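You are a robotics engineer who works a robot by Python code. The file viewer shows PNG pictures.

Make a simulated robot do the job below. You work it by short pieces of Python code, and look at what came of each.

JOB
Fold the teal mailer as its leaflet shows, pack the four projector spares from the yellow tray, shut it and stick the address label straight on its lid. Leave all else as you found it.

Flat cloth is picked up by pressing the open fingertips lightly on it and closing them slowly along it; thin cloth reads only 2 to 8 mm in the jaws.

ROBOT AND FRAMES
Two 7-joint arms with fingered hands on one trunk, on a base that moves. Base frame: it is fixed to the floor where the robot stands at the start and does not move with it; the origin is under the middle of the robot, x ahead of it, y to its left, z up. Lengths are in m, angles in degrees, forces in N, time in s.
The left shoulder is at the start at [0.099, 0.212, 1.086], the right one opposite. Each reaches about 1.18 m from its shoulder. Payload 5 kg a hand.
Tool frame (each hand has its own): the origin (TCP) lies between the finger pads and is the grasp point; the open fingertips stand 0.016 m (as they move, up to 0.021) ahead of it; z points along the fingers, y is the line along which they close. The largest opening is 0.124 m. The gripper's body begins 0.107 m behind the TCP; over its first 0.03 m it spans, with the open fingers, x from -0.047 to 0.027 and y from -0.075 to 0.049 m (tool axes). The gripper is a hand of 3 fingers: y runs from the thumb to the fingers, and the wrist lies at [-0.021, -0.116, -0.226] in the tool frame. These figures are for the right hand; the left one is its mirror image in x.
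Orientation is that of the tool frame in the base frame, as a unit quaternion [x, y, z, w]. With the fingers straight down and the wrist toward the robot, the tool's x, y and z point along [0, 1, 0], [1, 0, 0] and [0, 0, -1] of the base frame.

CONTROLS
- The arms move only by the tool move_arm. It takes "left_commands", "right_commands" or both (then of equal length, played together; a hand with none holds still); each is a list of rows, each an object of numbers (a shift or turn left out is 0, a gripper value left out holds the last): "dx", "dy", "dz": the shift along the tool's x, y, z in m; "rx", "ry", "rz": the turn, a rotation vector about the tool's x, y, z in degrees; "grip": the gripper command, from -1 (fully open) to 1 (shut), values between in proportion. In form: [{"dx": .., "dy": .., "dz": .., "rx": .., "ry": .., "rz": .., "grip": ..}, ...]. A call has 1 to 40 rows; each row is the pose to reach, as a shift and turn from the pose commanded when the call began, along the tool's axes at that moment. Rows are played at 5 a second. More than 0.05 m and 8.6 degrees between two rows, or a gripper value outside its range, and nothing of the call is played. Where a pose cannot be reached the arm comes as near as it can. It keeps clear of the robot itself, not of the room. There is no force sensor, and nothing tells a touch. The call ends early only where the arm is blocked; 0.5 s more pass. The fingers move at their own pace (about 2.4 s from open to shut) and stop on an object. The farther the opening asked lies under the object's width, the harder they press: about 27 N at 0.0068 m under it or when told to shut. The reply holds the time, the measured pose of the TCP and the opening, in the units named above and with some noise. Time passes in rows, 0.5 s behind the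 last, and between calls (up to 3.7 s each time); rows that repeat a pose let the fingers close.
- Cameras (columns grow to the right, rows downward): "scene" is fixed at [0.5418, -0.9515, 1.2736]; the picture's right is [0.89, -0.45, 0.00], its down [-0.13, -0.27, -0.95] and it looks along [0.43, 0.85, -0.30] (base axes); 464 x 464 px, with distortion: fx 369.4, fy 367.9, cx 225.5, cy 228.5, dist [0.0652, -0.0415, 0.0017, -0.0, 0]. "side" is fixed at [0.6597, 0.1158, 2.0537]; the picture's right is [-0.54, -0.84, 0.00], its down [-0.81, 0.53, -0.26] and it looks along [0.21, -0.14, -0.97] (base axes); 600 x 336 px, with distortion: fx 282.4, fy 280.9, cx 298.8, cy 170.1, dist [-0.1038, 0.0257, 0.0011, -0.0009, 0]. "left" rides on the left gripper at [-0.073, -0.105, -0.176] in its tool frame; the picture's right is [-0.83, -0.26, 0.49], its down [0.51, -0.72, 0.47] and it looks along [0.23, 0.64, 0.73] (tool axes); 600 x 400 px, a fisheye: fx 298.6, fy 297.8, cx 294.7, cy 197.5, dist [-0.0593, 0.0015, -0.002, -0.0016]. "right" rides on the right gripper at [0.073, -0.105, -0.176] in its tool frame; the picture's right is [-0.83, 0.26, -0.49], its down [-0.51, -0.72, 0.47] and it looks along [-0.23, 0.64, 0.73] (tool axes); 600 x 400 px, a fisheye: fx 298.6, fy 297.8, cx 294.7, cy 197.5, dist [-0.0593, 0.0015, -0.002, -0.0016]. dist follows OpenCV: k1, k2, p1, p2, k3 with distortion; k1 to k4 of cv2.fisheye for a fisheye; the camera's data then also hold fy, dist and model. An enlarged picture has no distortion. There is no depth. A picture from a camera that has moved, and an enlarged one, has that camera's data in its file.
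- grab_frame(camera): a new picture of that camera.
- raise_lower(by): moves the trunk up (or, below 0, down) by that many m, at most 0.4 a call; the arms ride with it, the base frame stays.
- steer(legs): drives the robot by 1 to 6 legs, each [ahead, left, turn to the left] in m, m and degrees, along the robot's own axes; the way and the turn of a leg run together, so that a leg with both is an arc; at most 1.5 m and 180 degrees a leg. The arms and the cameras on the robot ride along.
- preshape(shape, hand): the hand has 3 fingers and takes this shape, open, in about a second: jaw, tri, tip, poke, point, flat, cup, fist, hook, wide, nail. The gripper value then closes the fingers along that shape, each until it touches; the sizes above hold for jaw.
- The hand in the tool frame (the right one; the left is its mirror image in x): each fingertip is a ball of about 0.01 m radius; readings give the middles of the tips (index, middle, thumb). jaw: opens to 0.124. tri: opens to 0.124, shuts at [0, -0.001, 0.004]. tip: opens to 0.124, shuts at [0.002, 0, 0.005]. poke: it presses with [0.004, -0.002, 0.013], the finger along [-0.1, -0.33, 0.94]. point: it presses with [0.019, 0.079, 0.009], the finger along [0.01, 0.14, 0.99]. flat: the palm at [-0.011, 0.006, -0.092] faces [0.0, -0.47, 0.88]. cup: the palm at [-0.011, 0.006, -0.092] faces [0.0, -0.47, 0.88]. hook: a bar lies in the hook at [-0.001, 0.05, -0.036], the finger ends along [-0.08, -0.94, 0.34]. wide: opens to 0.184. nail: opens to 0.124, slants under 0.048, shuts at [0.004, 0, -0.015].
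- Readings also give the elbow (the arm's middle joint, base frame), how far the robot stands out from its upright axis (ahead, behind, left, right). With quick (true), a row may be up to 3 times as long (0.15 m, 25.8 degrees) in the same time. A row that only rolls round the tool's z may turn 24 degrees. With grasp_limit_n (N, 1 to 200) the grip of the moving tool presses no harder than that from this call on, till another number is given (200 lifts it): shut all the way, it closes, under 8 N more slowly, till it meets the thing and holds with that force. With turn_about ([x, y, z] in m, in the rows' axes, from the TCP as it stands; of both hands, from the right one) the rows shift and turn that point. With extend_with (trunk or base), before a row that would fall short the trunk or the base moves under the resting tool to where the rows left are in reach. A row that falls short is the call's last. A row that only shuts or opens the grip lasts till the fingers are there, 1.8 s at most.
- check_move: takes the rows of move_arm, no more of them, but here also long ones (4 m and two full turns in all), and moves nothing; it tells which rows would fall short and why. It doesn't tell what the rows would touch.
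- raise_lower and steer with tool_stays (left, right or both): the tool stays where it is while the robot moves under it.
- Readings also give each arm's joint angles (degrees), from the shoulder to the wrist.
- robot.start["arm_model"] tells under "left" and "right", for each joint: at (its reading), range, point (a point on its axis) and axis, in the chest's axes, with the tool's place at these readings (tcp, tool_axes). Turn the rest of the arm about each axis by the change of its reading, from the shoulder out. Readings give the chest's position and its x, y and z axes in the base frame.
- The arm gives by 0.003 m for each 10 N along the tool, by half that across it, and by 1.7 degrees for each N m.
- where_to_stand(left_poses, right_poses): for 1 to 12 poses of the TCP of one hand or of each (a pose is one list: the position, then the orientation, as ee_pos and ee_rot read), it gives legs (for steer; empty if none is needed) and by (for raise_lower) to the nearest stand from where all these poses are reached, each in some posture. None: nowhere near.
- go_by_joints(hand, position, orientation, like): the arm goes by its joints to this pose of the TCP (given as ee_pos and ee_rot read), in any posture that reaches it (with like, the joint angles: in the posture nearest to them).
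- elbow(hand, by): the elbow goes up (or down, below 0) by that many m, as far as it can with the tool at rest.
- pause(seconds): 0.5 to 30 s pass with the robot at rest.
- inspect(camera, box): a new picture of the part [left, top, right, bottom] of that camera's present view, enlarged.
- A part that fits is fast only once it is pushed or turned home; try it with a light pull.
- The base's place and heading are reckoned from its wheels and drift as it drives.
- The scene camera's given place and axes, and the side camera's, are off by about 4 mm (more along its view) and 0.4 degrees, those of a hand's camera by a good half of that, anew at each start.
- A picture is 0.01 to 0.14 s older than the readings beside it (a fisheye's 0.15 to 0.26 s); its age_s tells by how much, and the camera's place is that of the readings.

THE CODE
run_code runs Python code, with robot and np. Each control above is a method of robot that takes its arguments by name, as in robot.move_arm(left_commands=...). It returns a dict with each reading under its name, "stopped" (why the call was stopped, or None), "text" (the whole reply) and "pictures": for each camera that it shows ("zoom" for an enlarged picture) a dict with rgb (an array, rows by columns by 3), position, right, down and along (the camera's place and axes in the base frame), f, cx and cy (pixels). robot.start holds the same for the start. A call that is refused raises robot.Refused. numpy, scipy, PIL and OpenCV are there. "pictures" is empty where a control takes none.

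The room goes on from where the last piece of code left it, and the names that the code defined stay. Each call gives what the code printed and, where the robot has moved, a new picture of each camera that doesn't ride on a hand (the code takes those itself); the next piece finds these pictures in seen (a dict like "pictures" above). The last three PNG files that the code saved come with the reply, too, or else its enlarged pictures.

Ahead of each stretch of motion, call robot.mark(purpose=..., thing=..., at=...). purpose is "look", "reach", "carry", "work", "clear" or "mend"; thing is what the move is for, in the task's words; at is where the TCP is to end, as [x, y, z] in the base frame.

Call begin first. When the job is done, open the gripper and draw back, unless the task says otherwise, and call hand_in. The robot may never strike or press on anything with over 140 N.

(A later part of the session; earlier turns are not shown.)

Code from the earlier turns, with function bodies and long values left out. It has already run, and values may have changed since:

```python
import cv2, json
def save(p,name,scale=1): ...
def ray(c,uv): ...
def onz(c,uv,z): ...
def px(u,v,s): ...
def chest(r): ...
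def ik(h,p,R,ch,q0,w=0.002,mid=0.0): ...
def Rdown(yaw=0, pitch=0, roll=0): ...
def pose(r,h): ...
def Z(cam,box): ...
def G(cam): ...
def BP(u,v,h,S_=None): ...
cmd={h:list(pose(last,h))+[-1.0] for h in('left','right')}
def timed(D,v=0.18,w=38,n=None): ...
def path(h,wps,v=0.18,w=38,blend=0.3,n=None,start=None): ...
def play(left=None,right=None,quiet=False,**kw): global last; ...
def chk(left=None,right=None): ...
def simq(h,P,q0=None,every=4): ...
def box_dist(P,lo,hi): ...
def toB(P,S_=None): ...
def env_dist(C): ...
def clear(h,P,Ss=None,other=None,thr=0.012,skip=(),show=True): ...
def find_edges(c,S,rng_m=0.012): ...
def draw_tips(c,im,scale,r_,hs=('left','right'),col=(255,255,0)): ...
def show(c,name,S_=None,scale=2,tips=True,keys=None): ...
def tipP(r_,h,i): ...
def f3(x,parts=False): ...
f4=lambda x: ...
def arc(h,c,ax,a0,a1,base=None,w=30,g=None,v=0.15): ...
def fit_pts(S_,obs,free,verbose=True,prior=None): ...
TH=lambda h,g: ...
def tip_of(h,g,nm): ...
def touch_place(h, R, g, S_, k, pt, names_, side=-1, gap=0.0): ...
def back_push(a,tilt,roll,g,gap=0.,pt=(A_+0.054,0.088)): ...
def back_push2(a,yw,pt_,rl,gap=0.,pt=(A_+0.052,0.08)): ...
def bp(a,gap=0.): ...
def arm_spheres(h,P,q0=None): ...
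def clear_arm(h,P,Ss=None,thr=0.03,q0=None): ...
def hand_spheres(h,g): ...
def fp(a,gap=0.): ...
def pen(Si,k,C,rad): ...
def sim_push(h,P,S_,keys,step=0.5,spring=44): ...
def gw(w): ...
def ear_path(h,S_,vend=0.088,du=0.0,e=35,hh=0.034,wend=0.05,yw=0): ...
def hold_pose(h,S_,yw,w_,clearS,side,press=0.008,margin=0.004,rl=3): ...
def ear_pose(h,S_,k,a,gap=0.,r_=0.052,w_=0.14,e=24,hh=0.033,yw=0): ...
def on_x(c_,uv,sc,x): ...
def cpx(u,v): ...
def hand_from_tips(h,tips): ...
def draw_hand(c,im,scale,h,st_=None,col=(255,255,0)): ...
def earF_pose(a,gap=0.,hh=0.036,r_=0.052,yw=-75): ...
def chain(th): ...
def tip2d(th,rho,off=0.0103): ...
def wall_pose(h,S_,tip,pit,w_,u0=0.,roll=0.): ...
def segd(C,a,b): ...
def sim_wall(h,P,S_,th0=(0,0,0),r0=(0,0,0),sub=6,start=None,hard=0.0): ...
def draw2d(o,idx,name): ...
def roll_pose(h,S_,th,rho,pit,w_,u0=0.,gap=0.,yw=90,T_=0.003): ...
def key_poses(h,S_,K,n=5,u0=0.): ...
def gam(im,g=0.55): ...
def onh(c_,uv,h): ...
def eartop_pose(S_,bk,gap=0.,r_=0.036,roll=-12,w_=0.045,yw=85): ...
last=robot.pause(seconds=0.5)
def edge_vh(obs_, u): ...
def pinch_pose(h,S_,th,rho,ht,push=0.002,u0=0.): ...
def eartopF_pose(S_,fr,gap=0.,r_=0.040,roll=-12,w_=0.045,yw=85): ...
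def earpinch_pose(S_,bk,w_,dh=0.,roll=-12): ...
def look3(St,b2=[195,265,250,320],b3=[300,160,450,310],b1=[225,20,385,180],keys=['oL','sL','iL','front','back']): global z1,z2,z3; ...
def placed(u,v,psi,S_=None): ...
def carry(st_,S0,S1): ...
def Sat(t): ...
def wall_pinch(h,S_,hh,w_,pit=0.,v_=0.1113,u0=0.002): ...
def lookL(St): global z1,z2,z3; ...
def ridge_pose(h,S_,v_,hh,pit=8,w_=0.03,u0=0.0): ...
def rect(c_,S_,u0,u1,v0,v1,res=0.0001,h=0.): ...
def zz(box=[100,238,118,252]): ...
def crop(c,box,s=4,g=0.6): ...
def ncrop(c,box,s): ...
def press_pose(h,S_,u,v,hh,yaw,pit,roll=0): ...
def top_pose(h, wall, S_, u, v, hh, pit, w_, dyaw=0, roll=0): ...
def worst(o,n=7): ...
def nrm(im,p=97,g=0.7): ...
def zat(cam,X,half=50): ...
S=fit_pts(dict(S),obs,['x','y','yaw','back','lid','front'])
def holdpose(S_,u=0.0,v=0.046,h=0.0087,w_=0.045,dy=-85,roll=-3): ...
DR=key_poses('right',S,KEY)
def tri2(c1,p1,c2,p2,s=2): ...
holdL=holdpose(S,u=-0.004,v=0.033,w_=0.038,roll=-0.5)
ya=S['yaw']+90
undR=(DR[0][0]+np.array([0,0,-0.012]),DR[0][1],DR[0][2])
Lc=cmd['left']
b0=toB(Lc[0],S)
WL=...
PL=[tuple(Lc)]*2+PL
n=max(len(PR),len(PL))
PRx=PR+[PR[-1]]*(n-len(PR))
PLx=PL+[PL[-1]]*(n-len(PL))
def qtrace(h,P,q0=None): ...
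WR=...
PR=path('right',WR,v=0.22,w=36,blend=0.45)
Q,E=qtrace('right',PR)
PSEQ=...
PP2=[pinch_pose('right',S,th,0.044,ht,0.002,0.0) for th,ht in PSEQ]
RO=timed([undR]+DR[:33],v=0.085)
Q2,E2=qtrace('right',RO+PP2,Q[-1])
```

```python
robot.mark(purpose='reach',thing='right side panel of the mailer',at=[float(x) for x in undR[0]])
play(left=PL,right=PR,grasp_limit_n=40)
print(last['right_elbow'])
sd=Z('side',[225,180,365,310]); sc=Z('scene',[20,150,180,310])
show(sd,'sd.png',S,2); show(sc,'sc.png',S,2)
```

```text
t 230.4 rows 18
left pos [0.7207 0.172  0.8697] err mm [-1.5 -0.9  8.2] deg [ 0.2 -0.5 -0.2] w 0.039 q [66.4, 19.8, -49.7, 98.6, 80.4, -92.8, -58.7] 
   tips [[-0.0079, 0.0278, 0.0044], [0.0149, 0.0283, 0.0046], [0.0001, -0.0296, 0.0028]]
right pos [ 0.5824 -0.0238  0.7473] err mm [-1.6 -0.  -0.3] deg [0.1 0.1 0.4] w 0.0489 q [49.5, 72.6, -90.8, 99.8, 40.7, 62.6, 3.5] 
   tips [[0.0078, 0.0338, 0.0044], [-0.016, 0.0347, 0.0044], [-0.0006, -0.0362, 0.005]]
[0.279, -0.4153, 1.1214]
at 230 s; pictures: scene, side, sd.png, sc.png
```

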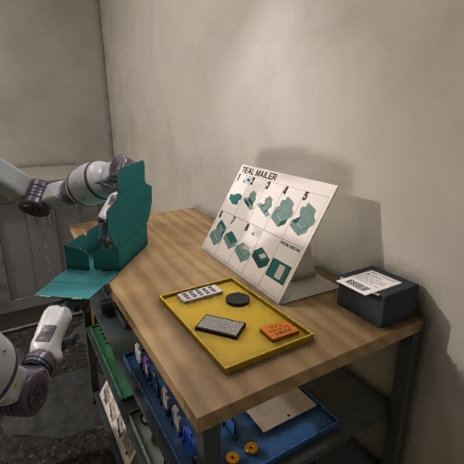

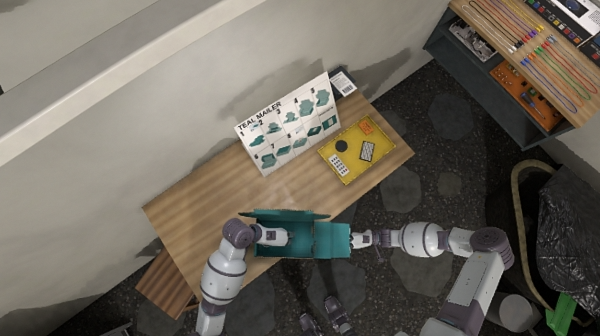

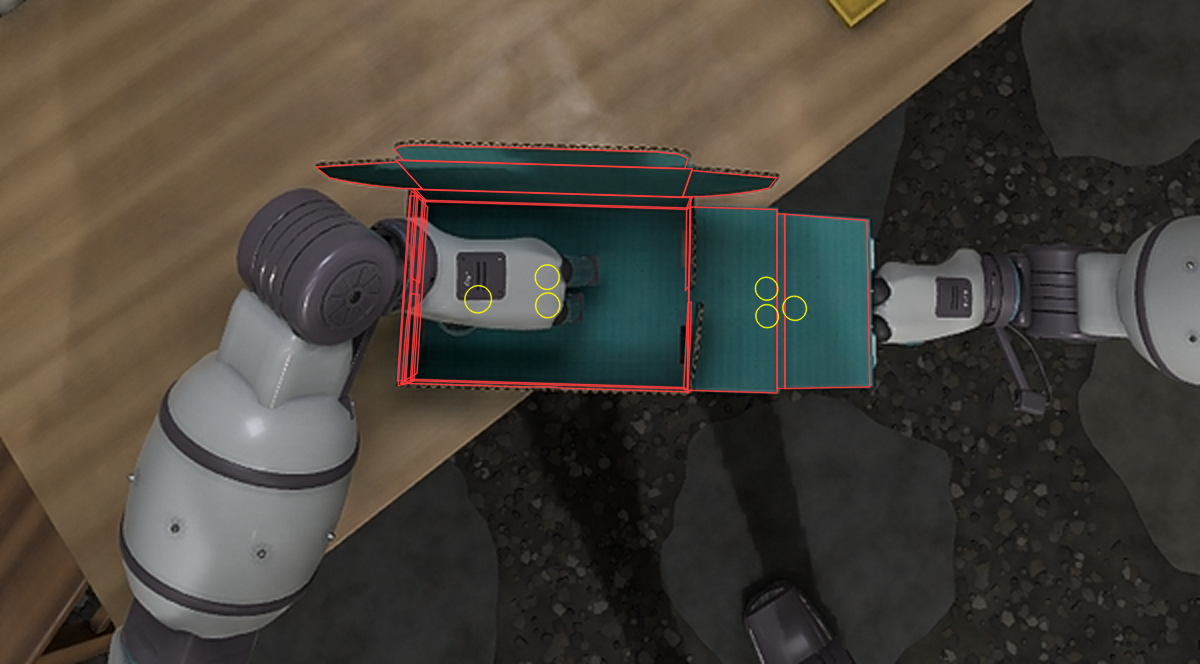

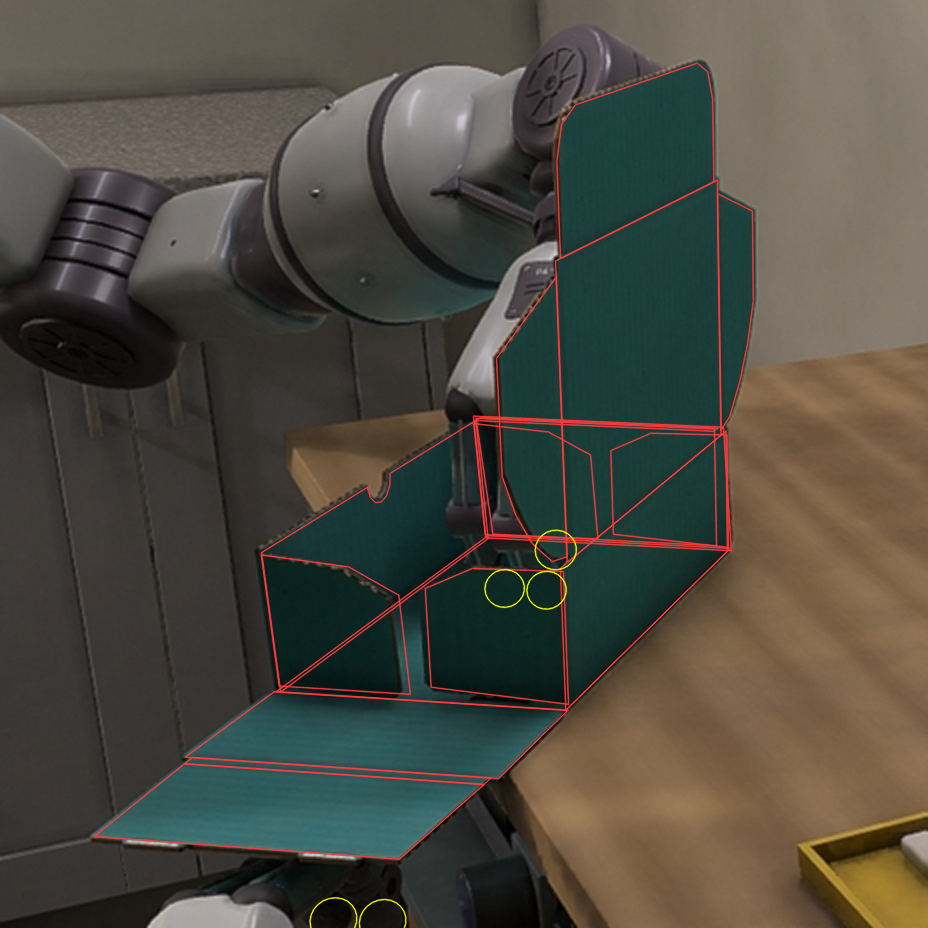

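```python
RO=timed([tuple(cmd['right'])]+DR[:33],v=0.085)
robot.mark(purpose='work',thing='right side wall of the mailer',at=[float(x) for x in RO[-1][0]])
play(right=RO)
print(last['left_ee_pos'])
Sx=dict(S,oR=90,sR=36,iR=62)
sd=Z('side',[225,180,365,310]); sc=Z('scene',[20,150,180,310])
show(sd,'sd.png',Sx,2,keys=['base','front','oR','iR']); show(sc,'sc.png',Sx,2,keys=['base','front','oR','iR'])
```

```text
t 235.4 rows 20
right pos [0.647  0.0674 0.9233] err mm [-0.6  1.   1.3] deg [ 0.  -0.1 -0.1] w 0.0492 q [104.8, 81.2, -113.9, 133.9, 38.7, -5.9, 27.8] 
   tips [[0.0078, 0.0338, 0.0044], [-0.0163, 0.0354, 0.0053], [-0.0001, -0.0353, 0.0038]]
[0.7213, 0.1721, 0.8694]
at 235 s; pictures: scene, side, sd.png, sc.png
```

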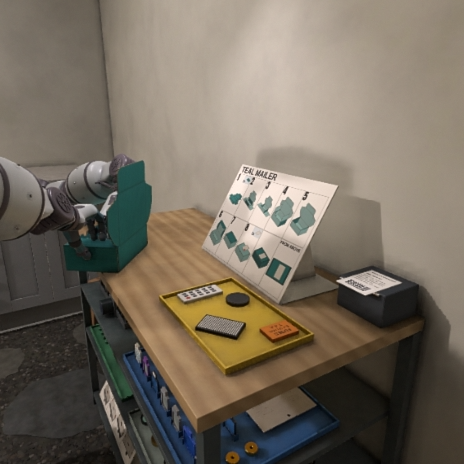

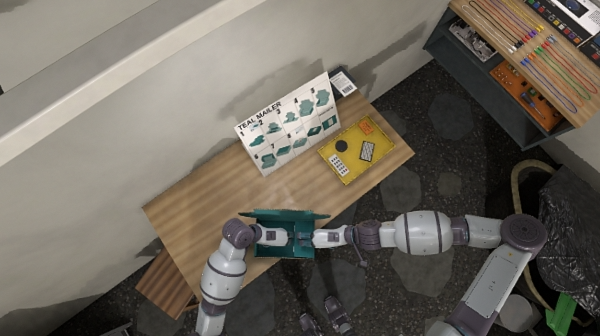

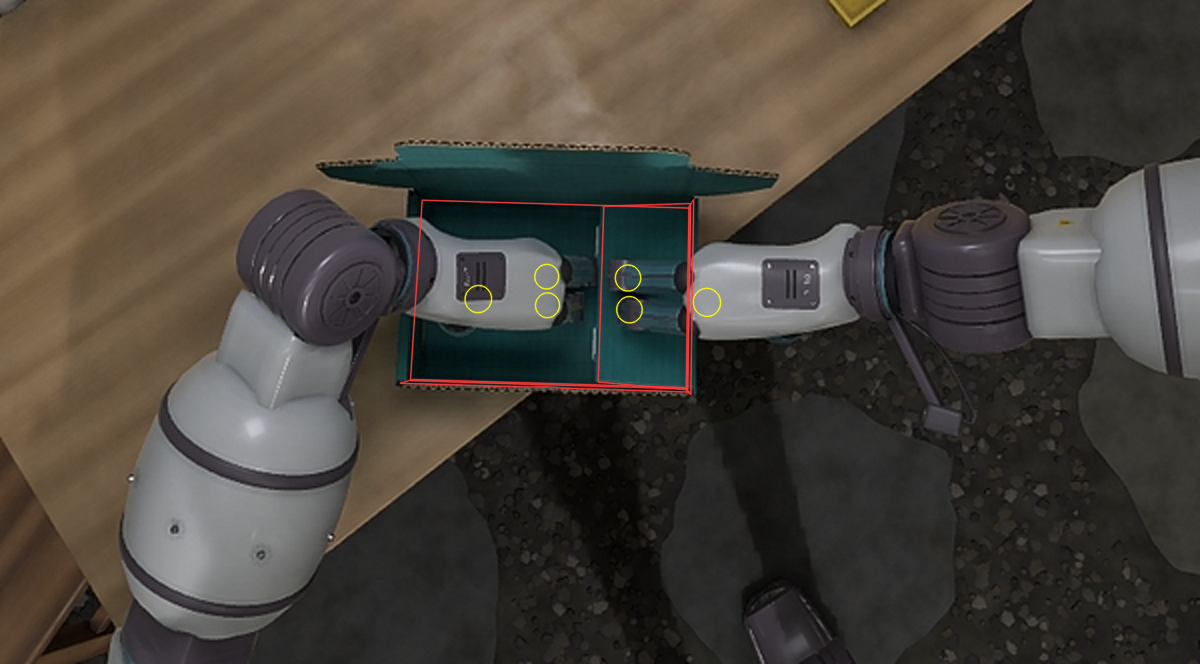

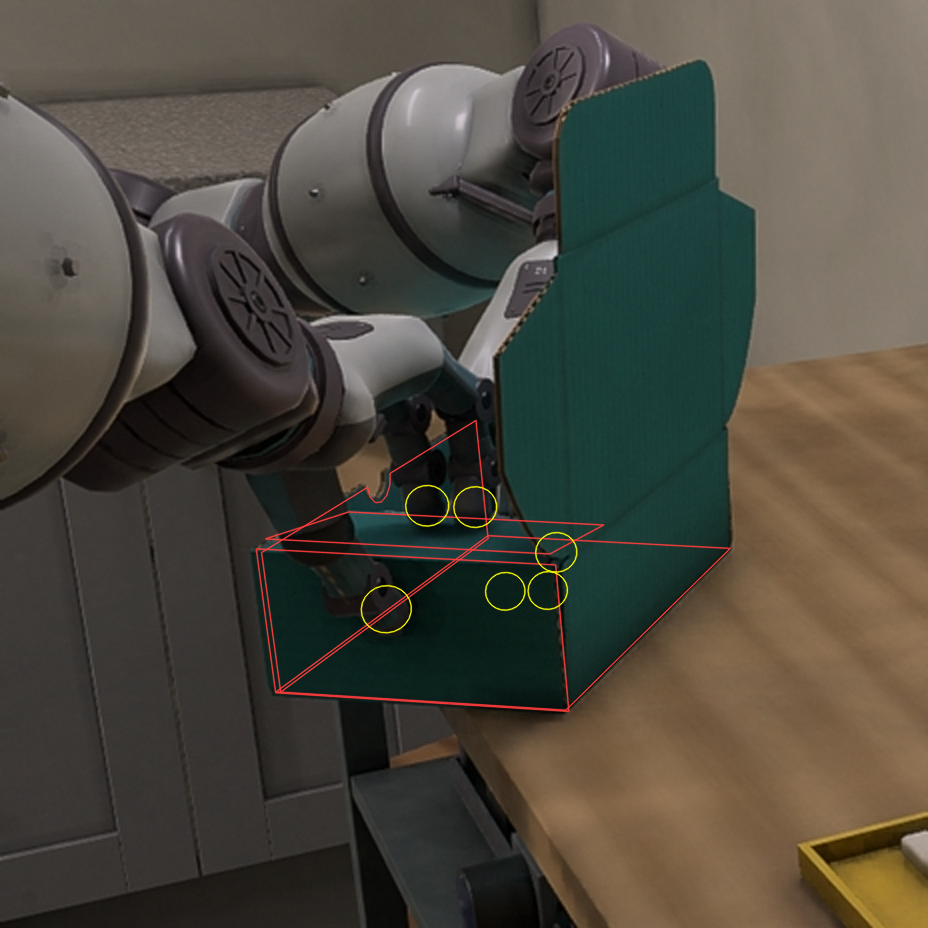

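```python
b2=Z('side',[275,212,345,266]); save(cv2.resize(nrm(b2['rgb'],85),None,fx=2,fy=2,interpolation=cv2.INTER_CUBIC),'b.png')
y1=zat('right',BP(-0.06,-0.11,0.07,S),60); save(cv2.resize(nrm(y1['rgb'],85),None,fx=1.5,fy=1.5,interpolation=cv2.INTER_CUBIC),'z1.png')
```

```text
at 235 s; pictures: b.png, z1.png
```

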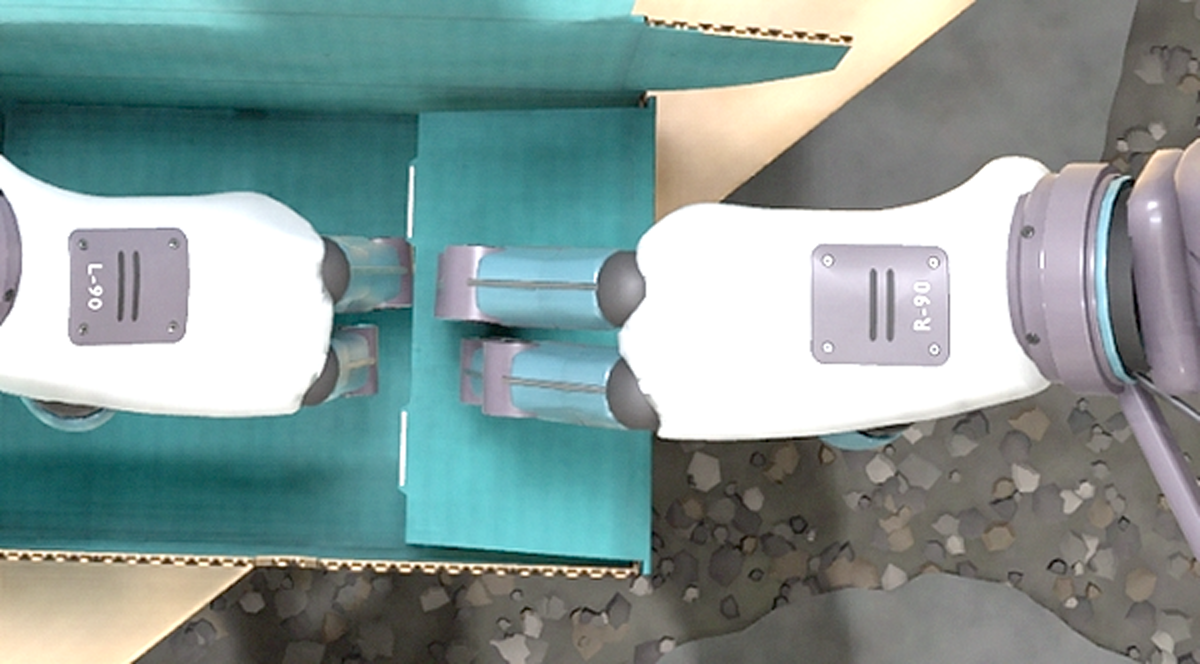

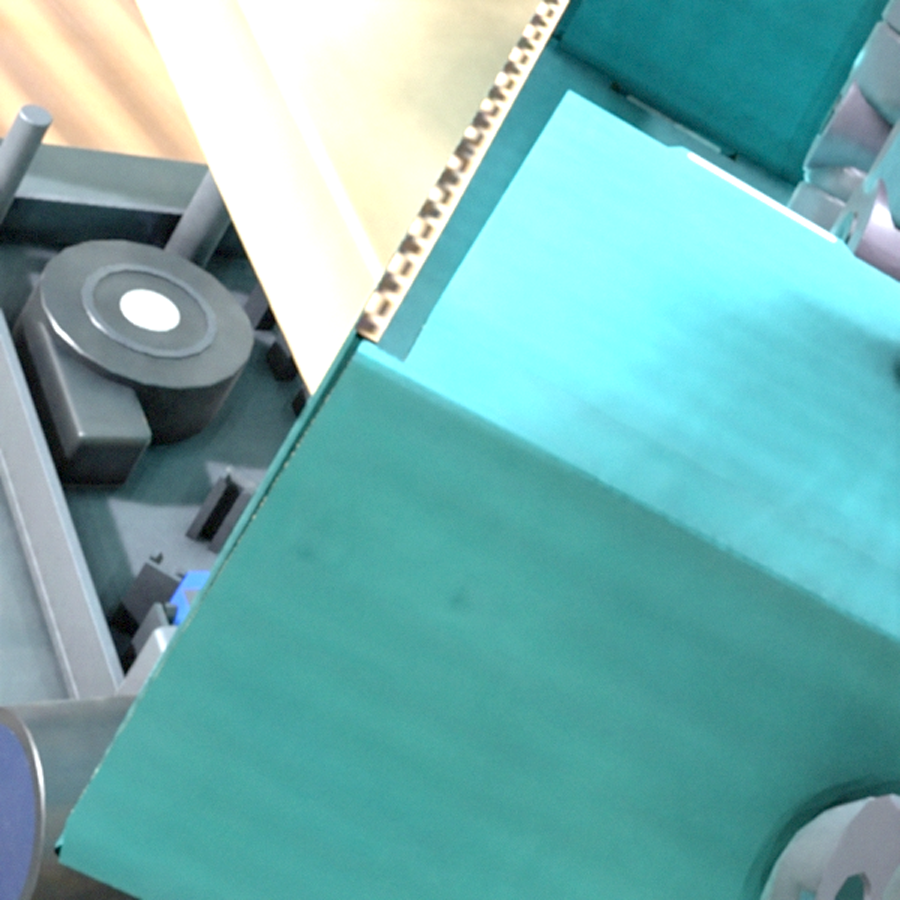

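```python
Sq=dict(S,oR=90,sR=73,iR=107)
def pinchR(S_,u0):
    st=pinch_pose('right',S_,(90,73,106),0.044,0.033,0.002,u0); return (st[0],st[1],gw(0.004))
res=[]
for u0 in (0.0,0.008):
  pr=pinchR(Sq,u0)
  for up in (-0.05,-0.055):
    for dy in (0,10,20):
      for pit in (15,25):
        st=top_pose('left','R',Sq,up,0.107,0.083,pit,0.03,dyaw=dy)
        o=clear('left',[st],Sq,other=[pr],thr=0.04,skip=('sR','iR','oR','eFR','eBR'),show=False)
        o={k:v for k,v in o.items() if k not in (('front','idxT'),('front','midT'),('front','idx3'))}
        res.append((min(v[0] for v in o.values()),u0,up,dy,pit,worst(o,5)))
for r_ in sorted(res,key=lambda x:(x[1],-x[0]))[:5]+sorted(res,key=lambda x:(-x[1],-x[0]))[:4]: print(r_[1:])
```

```text
(0.0, -0.055, 0, 15, 'other/mid1 -3@0, front/thT 4@0, other/mid2 6@0, front/th3 7@0, front/th2 11@0')
(0.0, -0.055, 0, 25, 'other/mid1 -3@0, other/mid2 3@0, front/th2 3@0, front/thT 4@0, front/th3 4@0')
(0.0, -0.055, 10, 15, 'front/thT -4@0, other/mid1 -3@0, front/th3 -0@0, other/mid2 4@0, front/th2 6@0')
(0.0, -0.055, 10, 25, 'front/th2 -6@0, front/th3 -6@0, front/thT -4@0, other/mid1 -2@0, other/mid2 1@0')
(0.0, -0.05, 10, 25, 'other/mid1 -7@0, other/mid2 -3@0, front/th2 -3@0, front/th3 -1@0, front/thT 1@0')
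(0.008, -0.055, 0, 15, 'front/thT 4@0, other/mid1 5@0, front/th3 7@0, front/th2 11@0, other/mid2 12@0')
(0.008, -0.055, 0, 25, 'front/th2 3@0, front/thT 4@0, front/th3 4@0, other/mid1 5@0, other/mid2 10@0')
(0.008, -0.05, 0, 15, 'other/mid1 0@0, other/mid2 8@0, front/thT 9@0, front/th3 11@0, front/th2 14@0')
(0.008, -0.05, 0, 25, 'other/mid1 0@0, other/mid2 5@0, front/th2 8@0, front/thT 9@0, front/th3 9@0')
at 235 s; pictures: none, as the robot has not moved
```

```python
res=[]
for u0 in (0.0,0.008):
  pr=pinchR(Sq,u0)
  for up in (-0.054,-0.058,-0.061):
    for dy in (-6,-12,-18):
      for pit in (15,25):
        st=top_pose('left','R',Sq,up,0.107,0.083,pit,0.03,dyaw=dy)
        o=clear('left',[st],Sq,other=[pr],thr=0.04,skip=('sR','iR','oR','eFR','eBR'),show=False)
        o={k:v for k,v in o.items() if k not in (('front','idxT'),('front','midT'),('front','idx3'))}
        res.append((min(v[0] for v in o.values()),u0,up,dy,pit,worst(o,5)))
for r_ in sorted(res,key=lambda x:(x[1],-x[0]))[:5]+sorted(res,key=lambda x:(-x[1],-x[0]))[:6]: print(r_[1:])
# which part of the right hand is nearest
pr=pinchR(Sq,0.0); st=top_pose('left','R',Sq,-0.058,0.107,0.083,25,0.03,dyaw=-12)
print(worst(clear('right',[pr],None,other=[st],thr=0.03,show=False)))
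```

```text
(0.0, -0.061, -18, 15, 'other/mid1 5@0, other/palm 13@0, front/thT 13@0, tuck/drum 16@0, front/idx2 17@0')
(0.0, -0.061, -12, 15, 'other/mid1 4@0, front/thT 8@0, front/th3 12@0, other/mid2 15@0, other/palm 15@0')
(0.0, -0.061, -6, 15, 'front/thT 3@0, other/mid1 4@0, front/th3 7@0, front/th2 12@0, other/mid2 13@0')
(0.0, -0.061, -6, 25, 'other/mid1 3@0, front/thT 3@0, front/th3 4@0, front/th2 4@0, other/mid2 9@0')
(0.0, -0.058, -18, 15, 'other/mid1 2@0, other/palm 11@0, tuck/drum 13@0, other/mid2 14@0, other/thT 15@0')
(0.008, -0.061, -18, 15, 'other/mid1 13@0, front/thT 13@0, tuck/drum 16@0, front/idx2 17@0, front/th3 18@0')
(0.008, -0.058, -18, 15, 'other/mid1 10@0, tuck/drum 13@0, front/thT 16@0, other/palm 16@0, front/idx2 17@0')
(0.008, -0.058, -12, 15, 'other/mid1 9@0, front/thT 11@0, front/th3 15@0, front/idx2 17@0, other/palm 18@0')
(0.008, -0.061, -12, 15, 'front/thT 8@0, other/mid1 12@0, front/th3 12@0, front/idx2 17@0, front/th2 17@0')
(0.008, -0.061, -12, 25, 'front/thT 8@0, other/mid1 9@0, front/th3 10@0, front/th2 11@0, front/idx2 18@0')
(0.008, -0.058, -12, 25, 'other/mid1 6@0, front/thT 11@0, front/th3 13@0, front/th2 14@0, other/mid2 15@0')
other/palm -1@0, other/th1 15@0, other/idx2 21@0, other/idx1 22@0, table/midT 24@0, other/th2 25@0, table/idxT 28@0
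at 235 s; pictures: none, as the robot has not moved
```

```python
us=[0.002,0.004,0.006,0.008,0.009,0.010,0.010]; add=[0,0,0.001,0.002,0.004,0.006,0.008]
PP2=[]
for (th,ht),u0,a_ in zip(PSEQ,us,add):
    st=pinch_pose('right',S,th,0.044,ht,0.002,u0); w_=(1-st[2])/2*0.184; PP2.append((st[0],st[1],gw(w_+a_)))
    print(toB(st[0],S).round(4),st[1][:,2].round(2),round(w_+a_,4))
print(toB(cmd['right'][0],S).round(4),cmd['right'][1][:,2].round(2))
P=timed([tuple(cmd['right'])]+PP2,v=0.05,w=22)
print(len(P),worst(clear('right',P,None,other=[holdL],thr=0.04,show=False)))
robot.mark(purpose='work',thing='right inner side panel of the mailer',at=[float(x) for x in P[-1][0]])
play(right=P+[(P[-1][0],P[-1][1],gw(0.003))])
```

```text
[-0.0017 -0.0959  0.0646] [ 0.05  0.07 -1.  ] 0.0352
[ 0.0003 -0.0968  0.0602] [ 0.  0. -1.] 0.0324
[ 0.0023 -0.0981  0.0558] [-0.03 -0.04 -1.  ] 0.0304
[ 0.0042 -0.1     0.0517] [-0.06 -0.09 -0.99] 0.028
[ 0.0053 -0.1024  0.0462] [-0.08 -0.11 -0.99] 0.0246
[ 0.0062 -0.1058  0.0415] [-0.09 -0.12 -0.99] 0.0201
[ 0.0063 -0.1096  0.0374] [-0.07 -0.1  -0.99] 0.0147
[-0.0037 -0.097   0.0692] [ 0.25  0.36 -0.9 ]
11 other/mid1 5@7, other/mid2 5@7, other/mid3 21@6, other/idx2 21@7, other/idx1 21@7, table/midT 23@10, table/idxT 24@10
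t 242.9 rows 12
right pos [0.6495 0.0507 0.891 ] err mm [1.  0.3 0.8] deg [ 0.3 -0.2 -0.1] w 0.0315 q [119.2, 66.8, -120.2, 131.1, 66.4, -40.8, 16.5] 
   tips [[0.0076, 0.0251, 0.0054], [-0.0159, 0.0245, 0.0036], [0.001, -0.0211, 0.0023]]
at 243 s; pictures: scene, side
```

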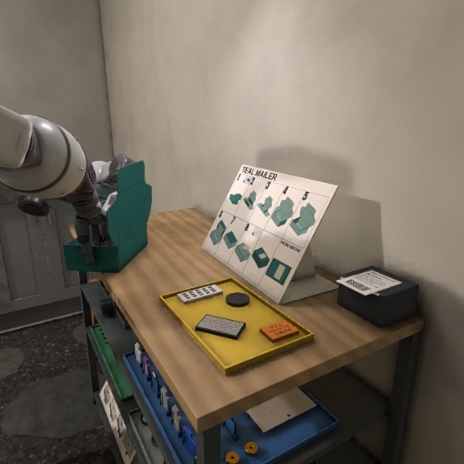

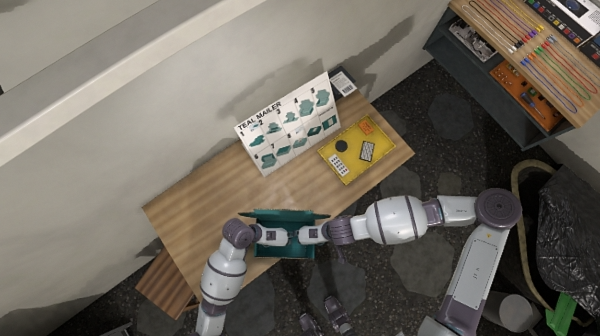

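```python
b2=Z('side',[245,205,345,266]); save(cv2.resize(nrm(b2['rgb'],85),None,fx=2,fy=2,interpolation=cv2.INTER_CUBIC),'b.png')
sc=Z('scene',[20,150,180,310]); show(sc,'sc.png',Sq,2,keys=['base','front','oR','back'])
```

```text
at 244 s; pictures: b.png, sc.png
```

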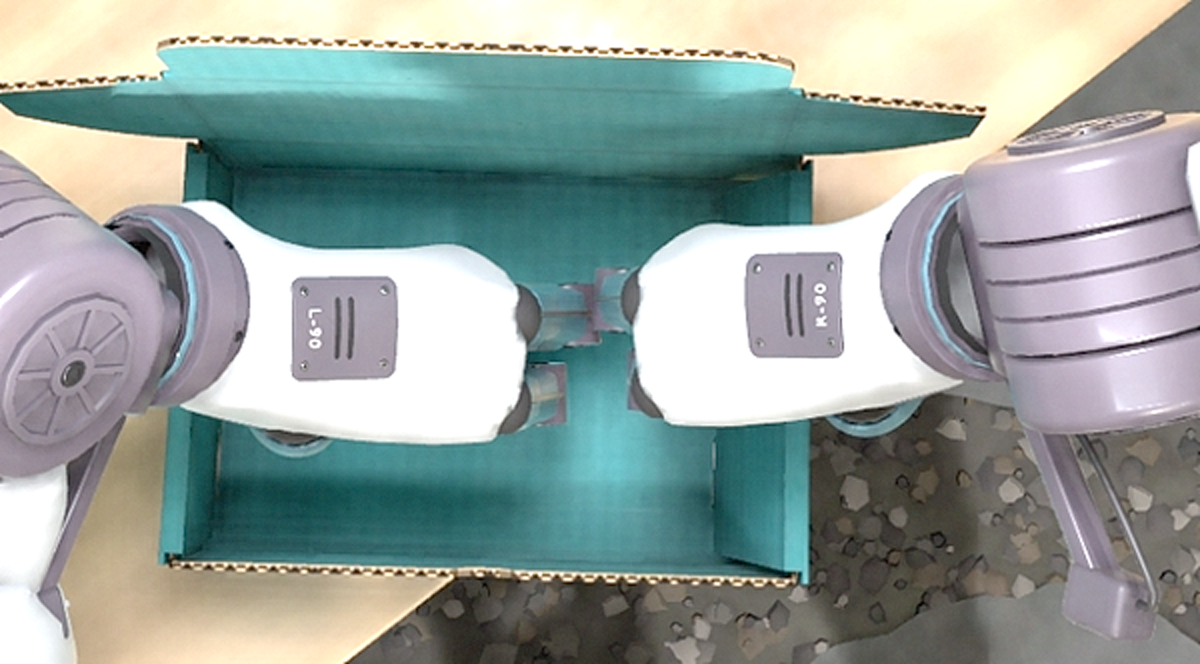

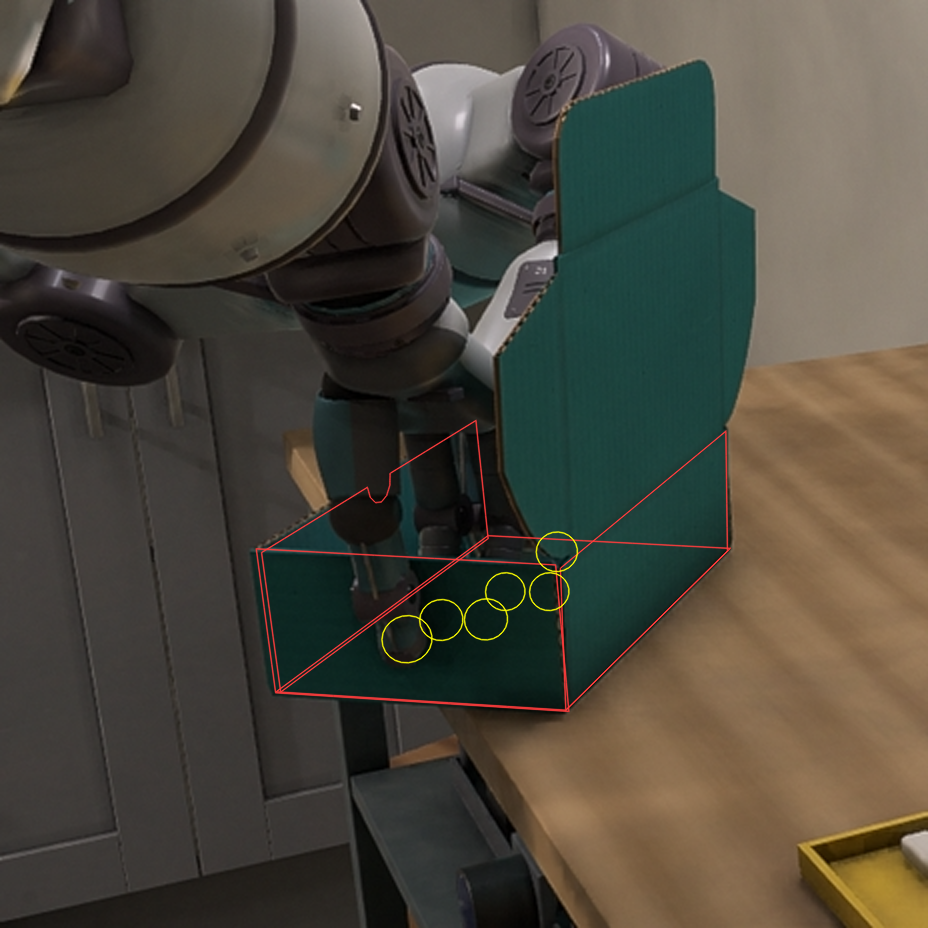

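```python
last=robot.pause(seconds=0.5); print(last['text'][:700])
b2=Z('side',[275,212,345,266]); save(cv2.resize(nrm(b2['rgb'],85),None,fx=2,fy=2,interpolation=cv2.INTER_CUBIC),'b.png')
g=G('right'); save(cv2.resize(nrm(g['rgb'],90),None,fx=2,fy=2,interpolation=cv2.INTER_CUBIC),'g.png')
g2=G('left'); save(cv2.resize(nrm(g2['rgb'],90),None,fx=2,fy=2,interpolation=cv2.INTER_CUBIC),'g2.png')
```

```text
t: 246.6
left_ee_pos: [0.7213, 0.1716, 0.8695]
left_ee_rot: [0.965, -0.262, -0.001, 0.003]
left_width: 0.0383
left_shape: wide
left_fingertips: [[-0.0083, 0.0279, 0.0058], [0.0147, 0.0294, 0.0044], [-0.0001, -0.0299, 0.0036]]
left_joint angles: [66.1, 19.8, -49.8, 98.4, 80.4, -92.6, -58.8]
left_elbow: [0.5298, 0.5923, 0.9623]
right_ee_pos: [0.6494, 0.0506, 0.8908]
right_ee_rot: [0.302, 0.951, -0.058, -0.018]
right_width: 0.0315
right_shape: wide
right_fingertips: [[0.0076, 0.0251, 0.0054], [-0.0159, 0.0245, 0.0036], [0.001, -0.0211, 0.0023]]
right_joint angles: [119.2, 66.8, -120.3, 131.1, 66.4, -40.8, 16.5]
right_elbow: [0.4221, -0.3948, 1.2878]
trunk travel left (down, up): [-0.473, 0.091]
at 248 s; pictures: scene, side, b.png, g.png, g2.png
```

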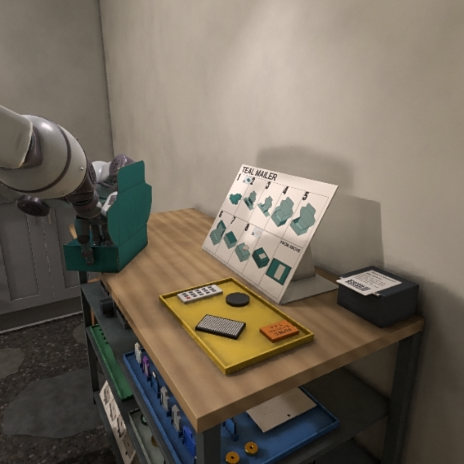

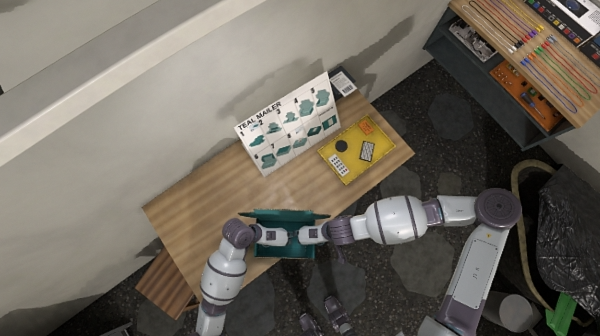

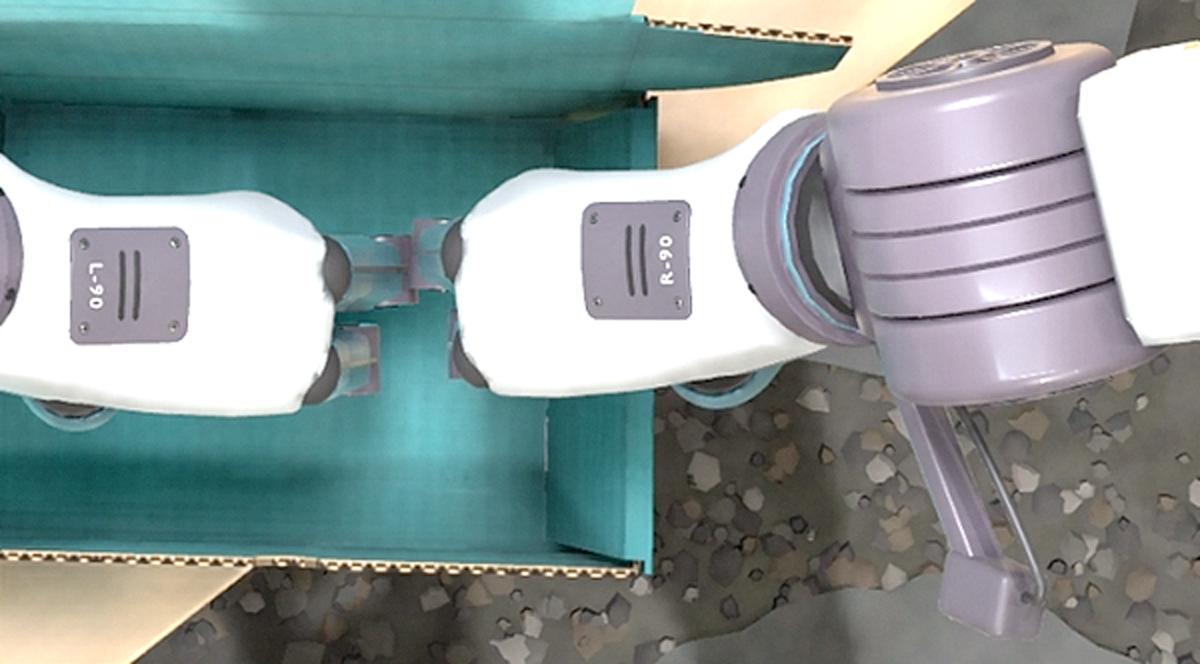

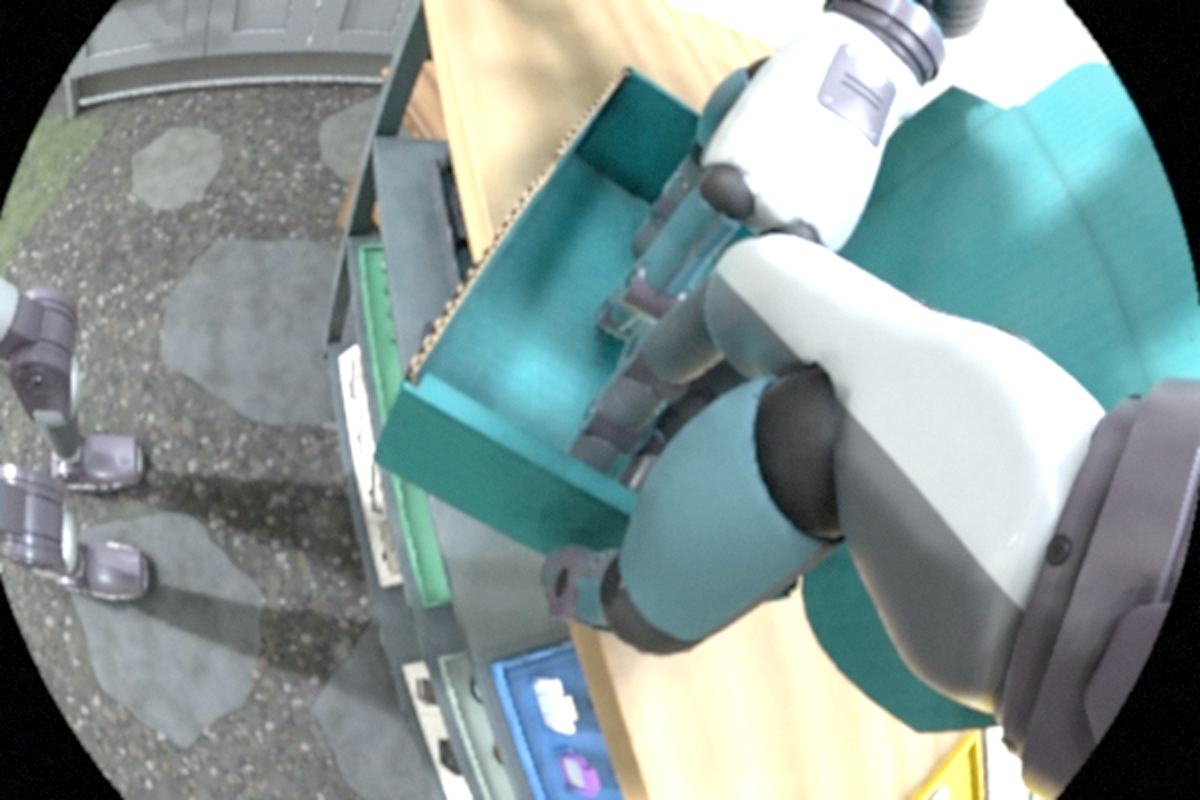

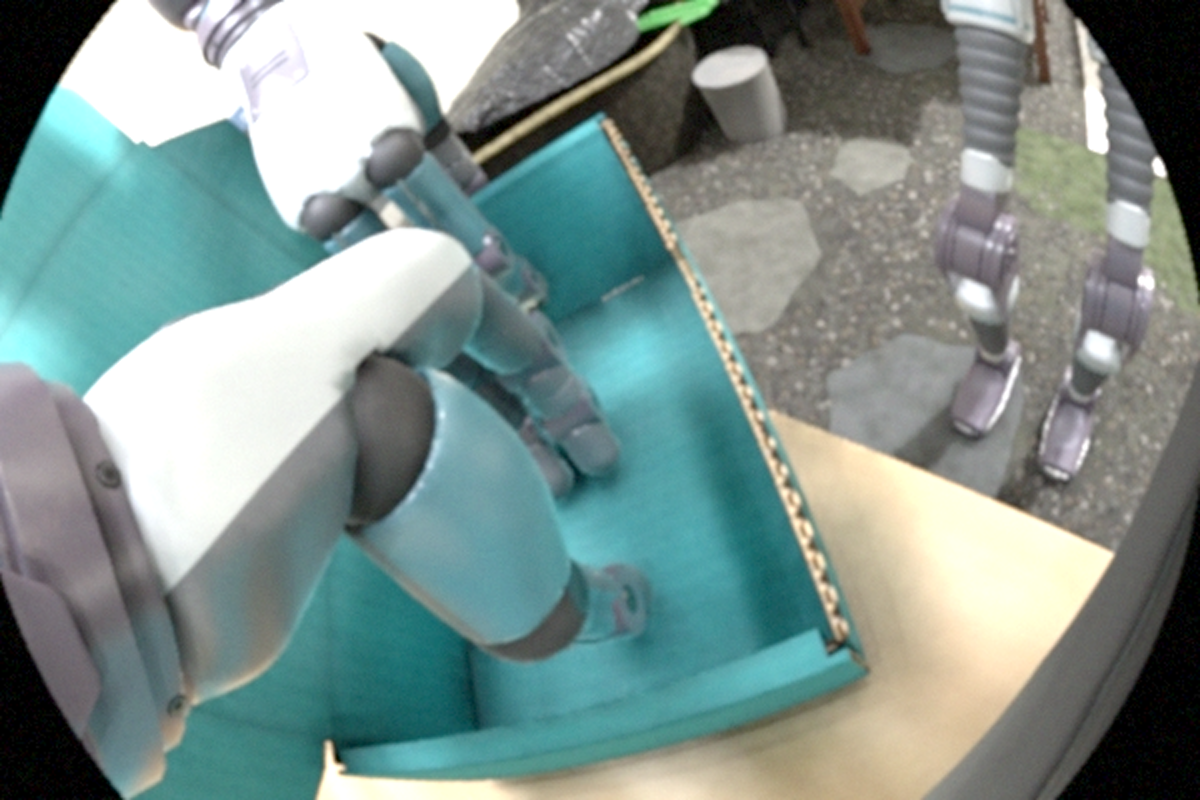

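```python
y1=Z('left',[265,105,355,175]); y2=Z('left',[255,35,335,115]); y3=Z('right',[170,160,260,240])
for i,y_ in enumerate((y1,y2,y3)): save(cv2.resize(nrm(y_['rgb'],85),None,fx=1.6,fy=1.6,interpolation=cv2.INTER_CUBIC),'z%d.png'%i)
```

```text
at 250 s; pictures: z0.png, z1.png, z2.png
```

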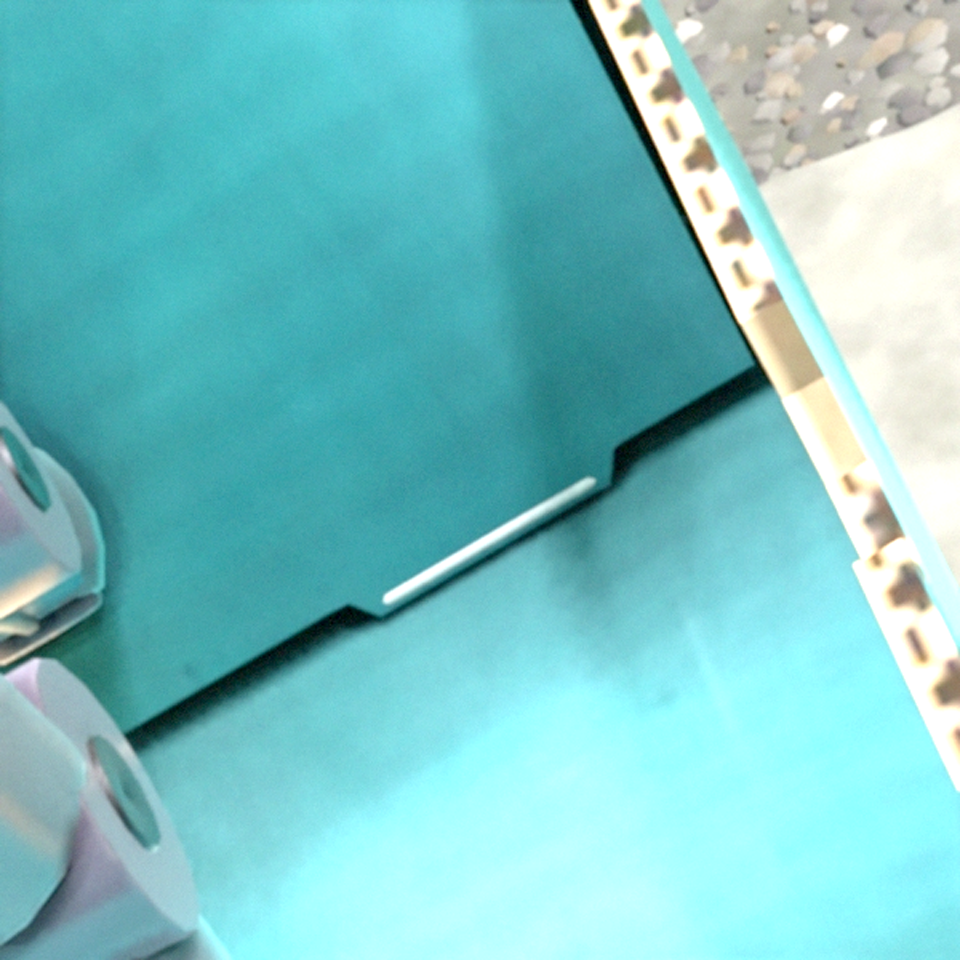

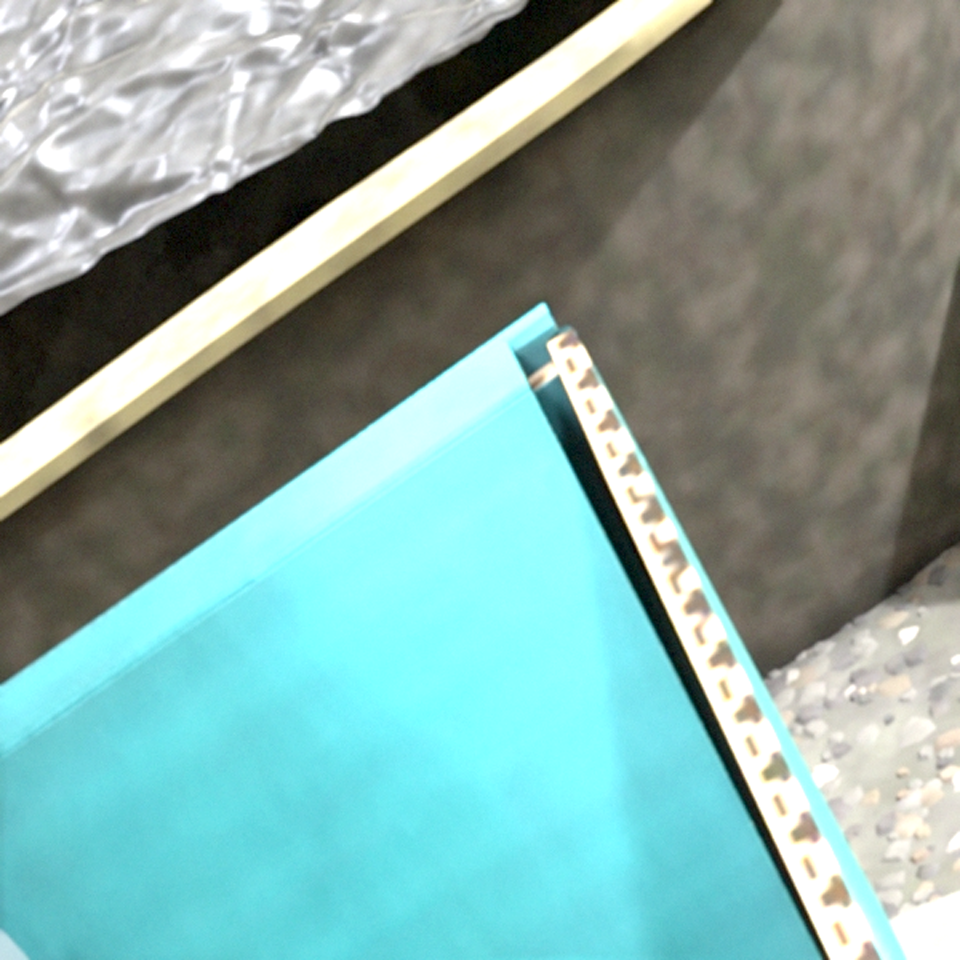

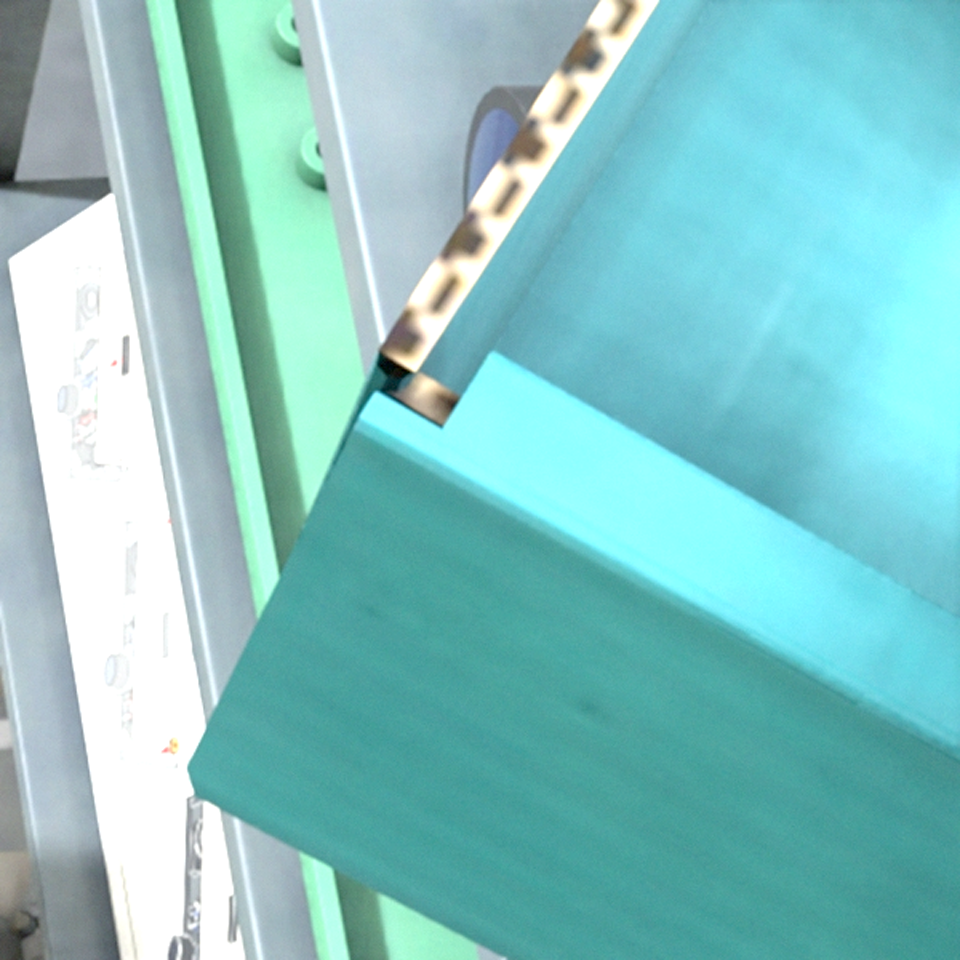

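```python
for p1,p2 in (((594,482),(546,470)),((386,600),(547,418))):
    o1,d1=np.array(y1['position']),np.array(ray(y1,px(*p1,1.6))); o2,d2=np.array(b2['position']),np.array(ray(b2,px(*p2,2)))
    t=np.linalg.lstsq(np.c_[d1,-d2],o2-o1,rcond=None)[0]; A=o1+t[0]*d1; B=o2+t[1]*d2; print(toB(A,S).round(4),toB(B,S).round(4))
for p in ((594,482),(386,600)):
    for hh in (0.001,0.003): print(p,hh,toB(onz(y1,px(*p,1.6),0.8528+hh),S).round(4))
for c,p,s,hh in ((y2,(545,305),1.6,0.0738),(y2,(503,335),1.6,0.0738),(y2,(532,388),1.6,0.0738),(y2,(565,340),1.6,0.071),(y3,(372,395),1.6,0.0738),(y3,(492,355),1.6,0.0738),(y3,(440,428),1.6,0.0738),(y3,(400,362),1.6,0.071)):
    print(p,toB(onz(c,px(*p,s),0.8528+hh),S).round(4), toB(np.array(c['position']),S).round(3))
for h in ('left','right'):
    p,R=pose(last,h)[:2]
    for t in last[h+'_fingertips']: print(h,toB(p+R@np.array(t),S).round(4))
```

```text
[-0.0474 -0.0862 -0.0002] [-0.046  -0.0859 -0.0002]
[-0.025  -0.0848  0.0014] [-0.0288 -0.0858  0.0014]
(594, 482) 0.001 [-0.0476 -0.0849  0.001 ]
(594, 482) 0.003 [-0.048  -0.0826  0.003 ]
(386, 600) 0.001 [-0.0249 -0.0852  0.001 ]
(386, 600) 0.003 [-0.0255 -0.083   0.003 ]
(545, 305) [-0.0731 -0.1137  0.0738] [-0.082  0.131  0.192]
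(503, 335) [-0.0688 -0.1137  0.0738] [-0.082  0.131  0.192]
(532, 388) [-0.0692 -0.103   0.0738] [-0.082  0.131  0.192]
(565, 340) [-0.0731 -0.1122  0.071 ] [-0.082  0.131  0.192]
(372, 395) [-0.0735 -0.1146  0.0738] [-0.066 -0.188  0.225]
(492, 355) [-0.0691 -0.1086  0.0738] [-0.066 -0.188  0.225]
(440, 428) [-0.0694 -0.1143  0.0738] [-0.066 -0.188  0.225]
(400, 362) [-0.0733 -0.1105  0.071 ] [-0.066 -0.188  0.225]
left [-0.01    0.0029  0.0111]
left [0.0131 0.0033 0.0125]
left [-0.0066  0.0612  0.0129]
right [-0.0007 -0.0847  0.0296]
right [ 0.0228 -0.0851  0.0315]
right [ 0.0058 -0.1301  0.0383]
at 250 s; pictures: none, as the robot has not moved
```

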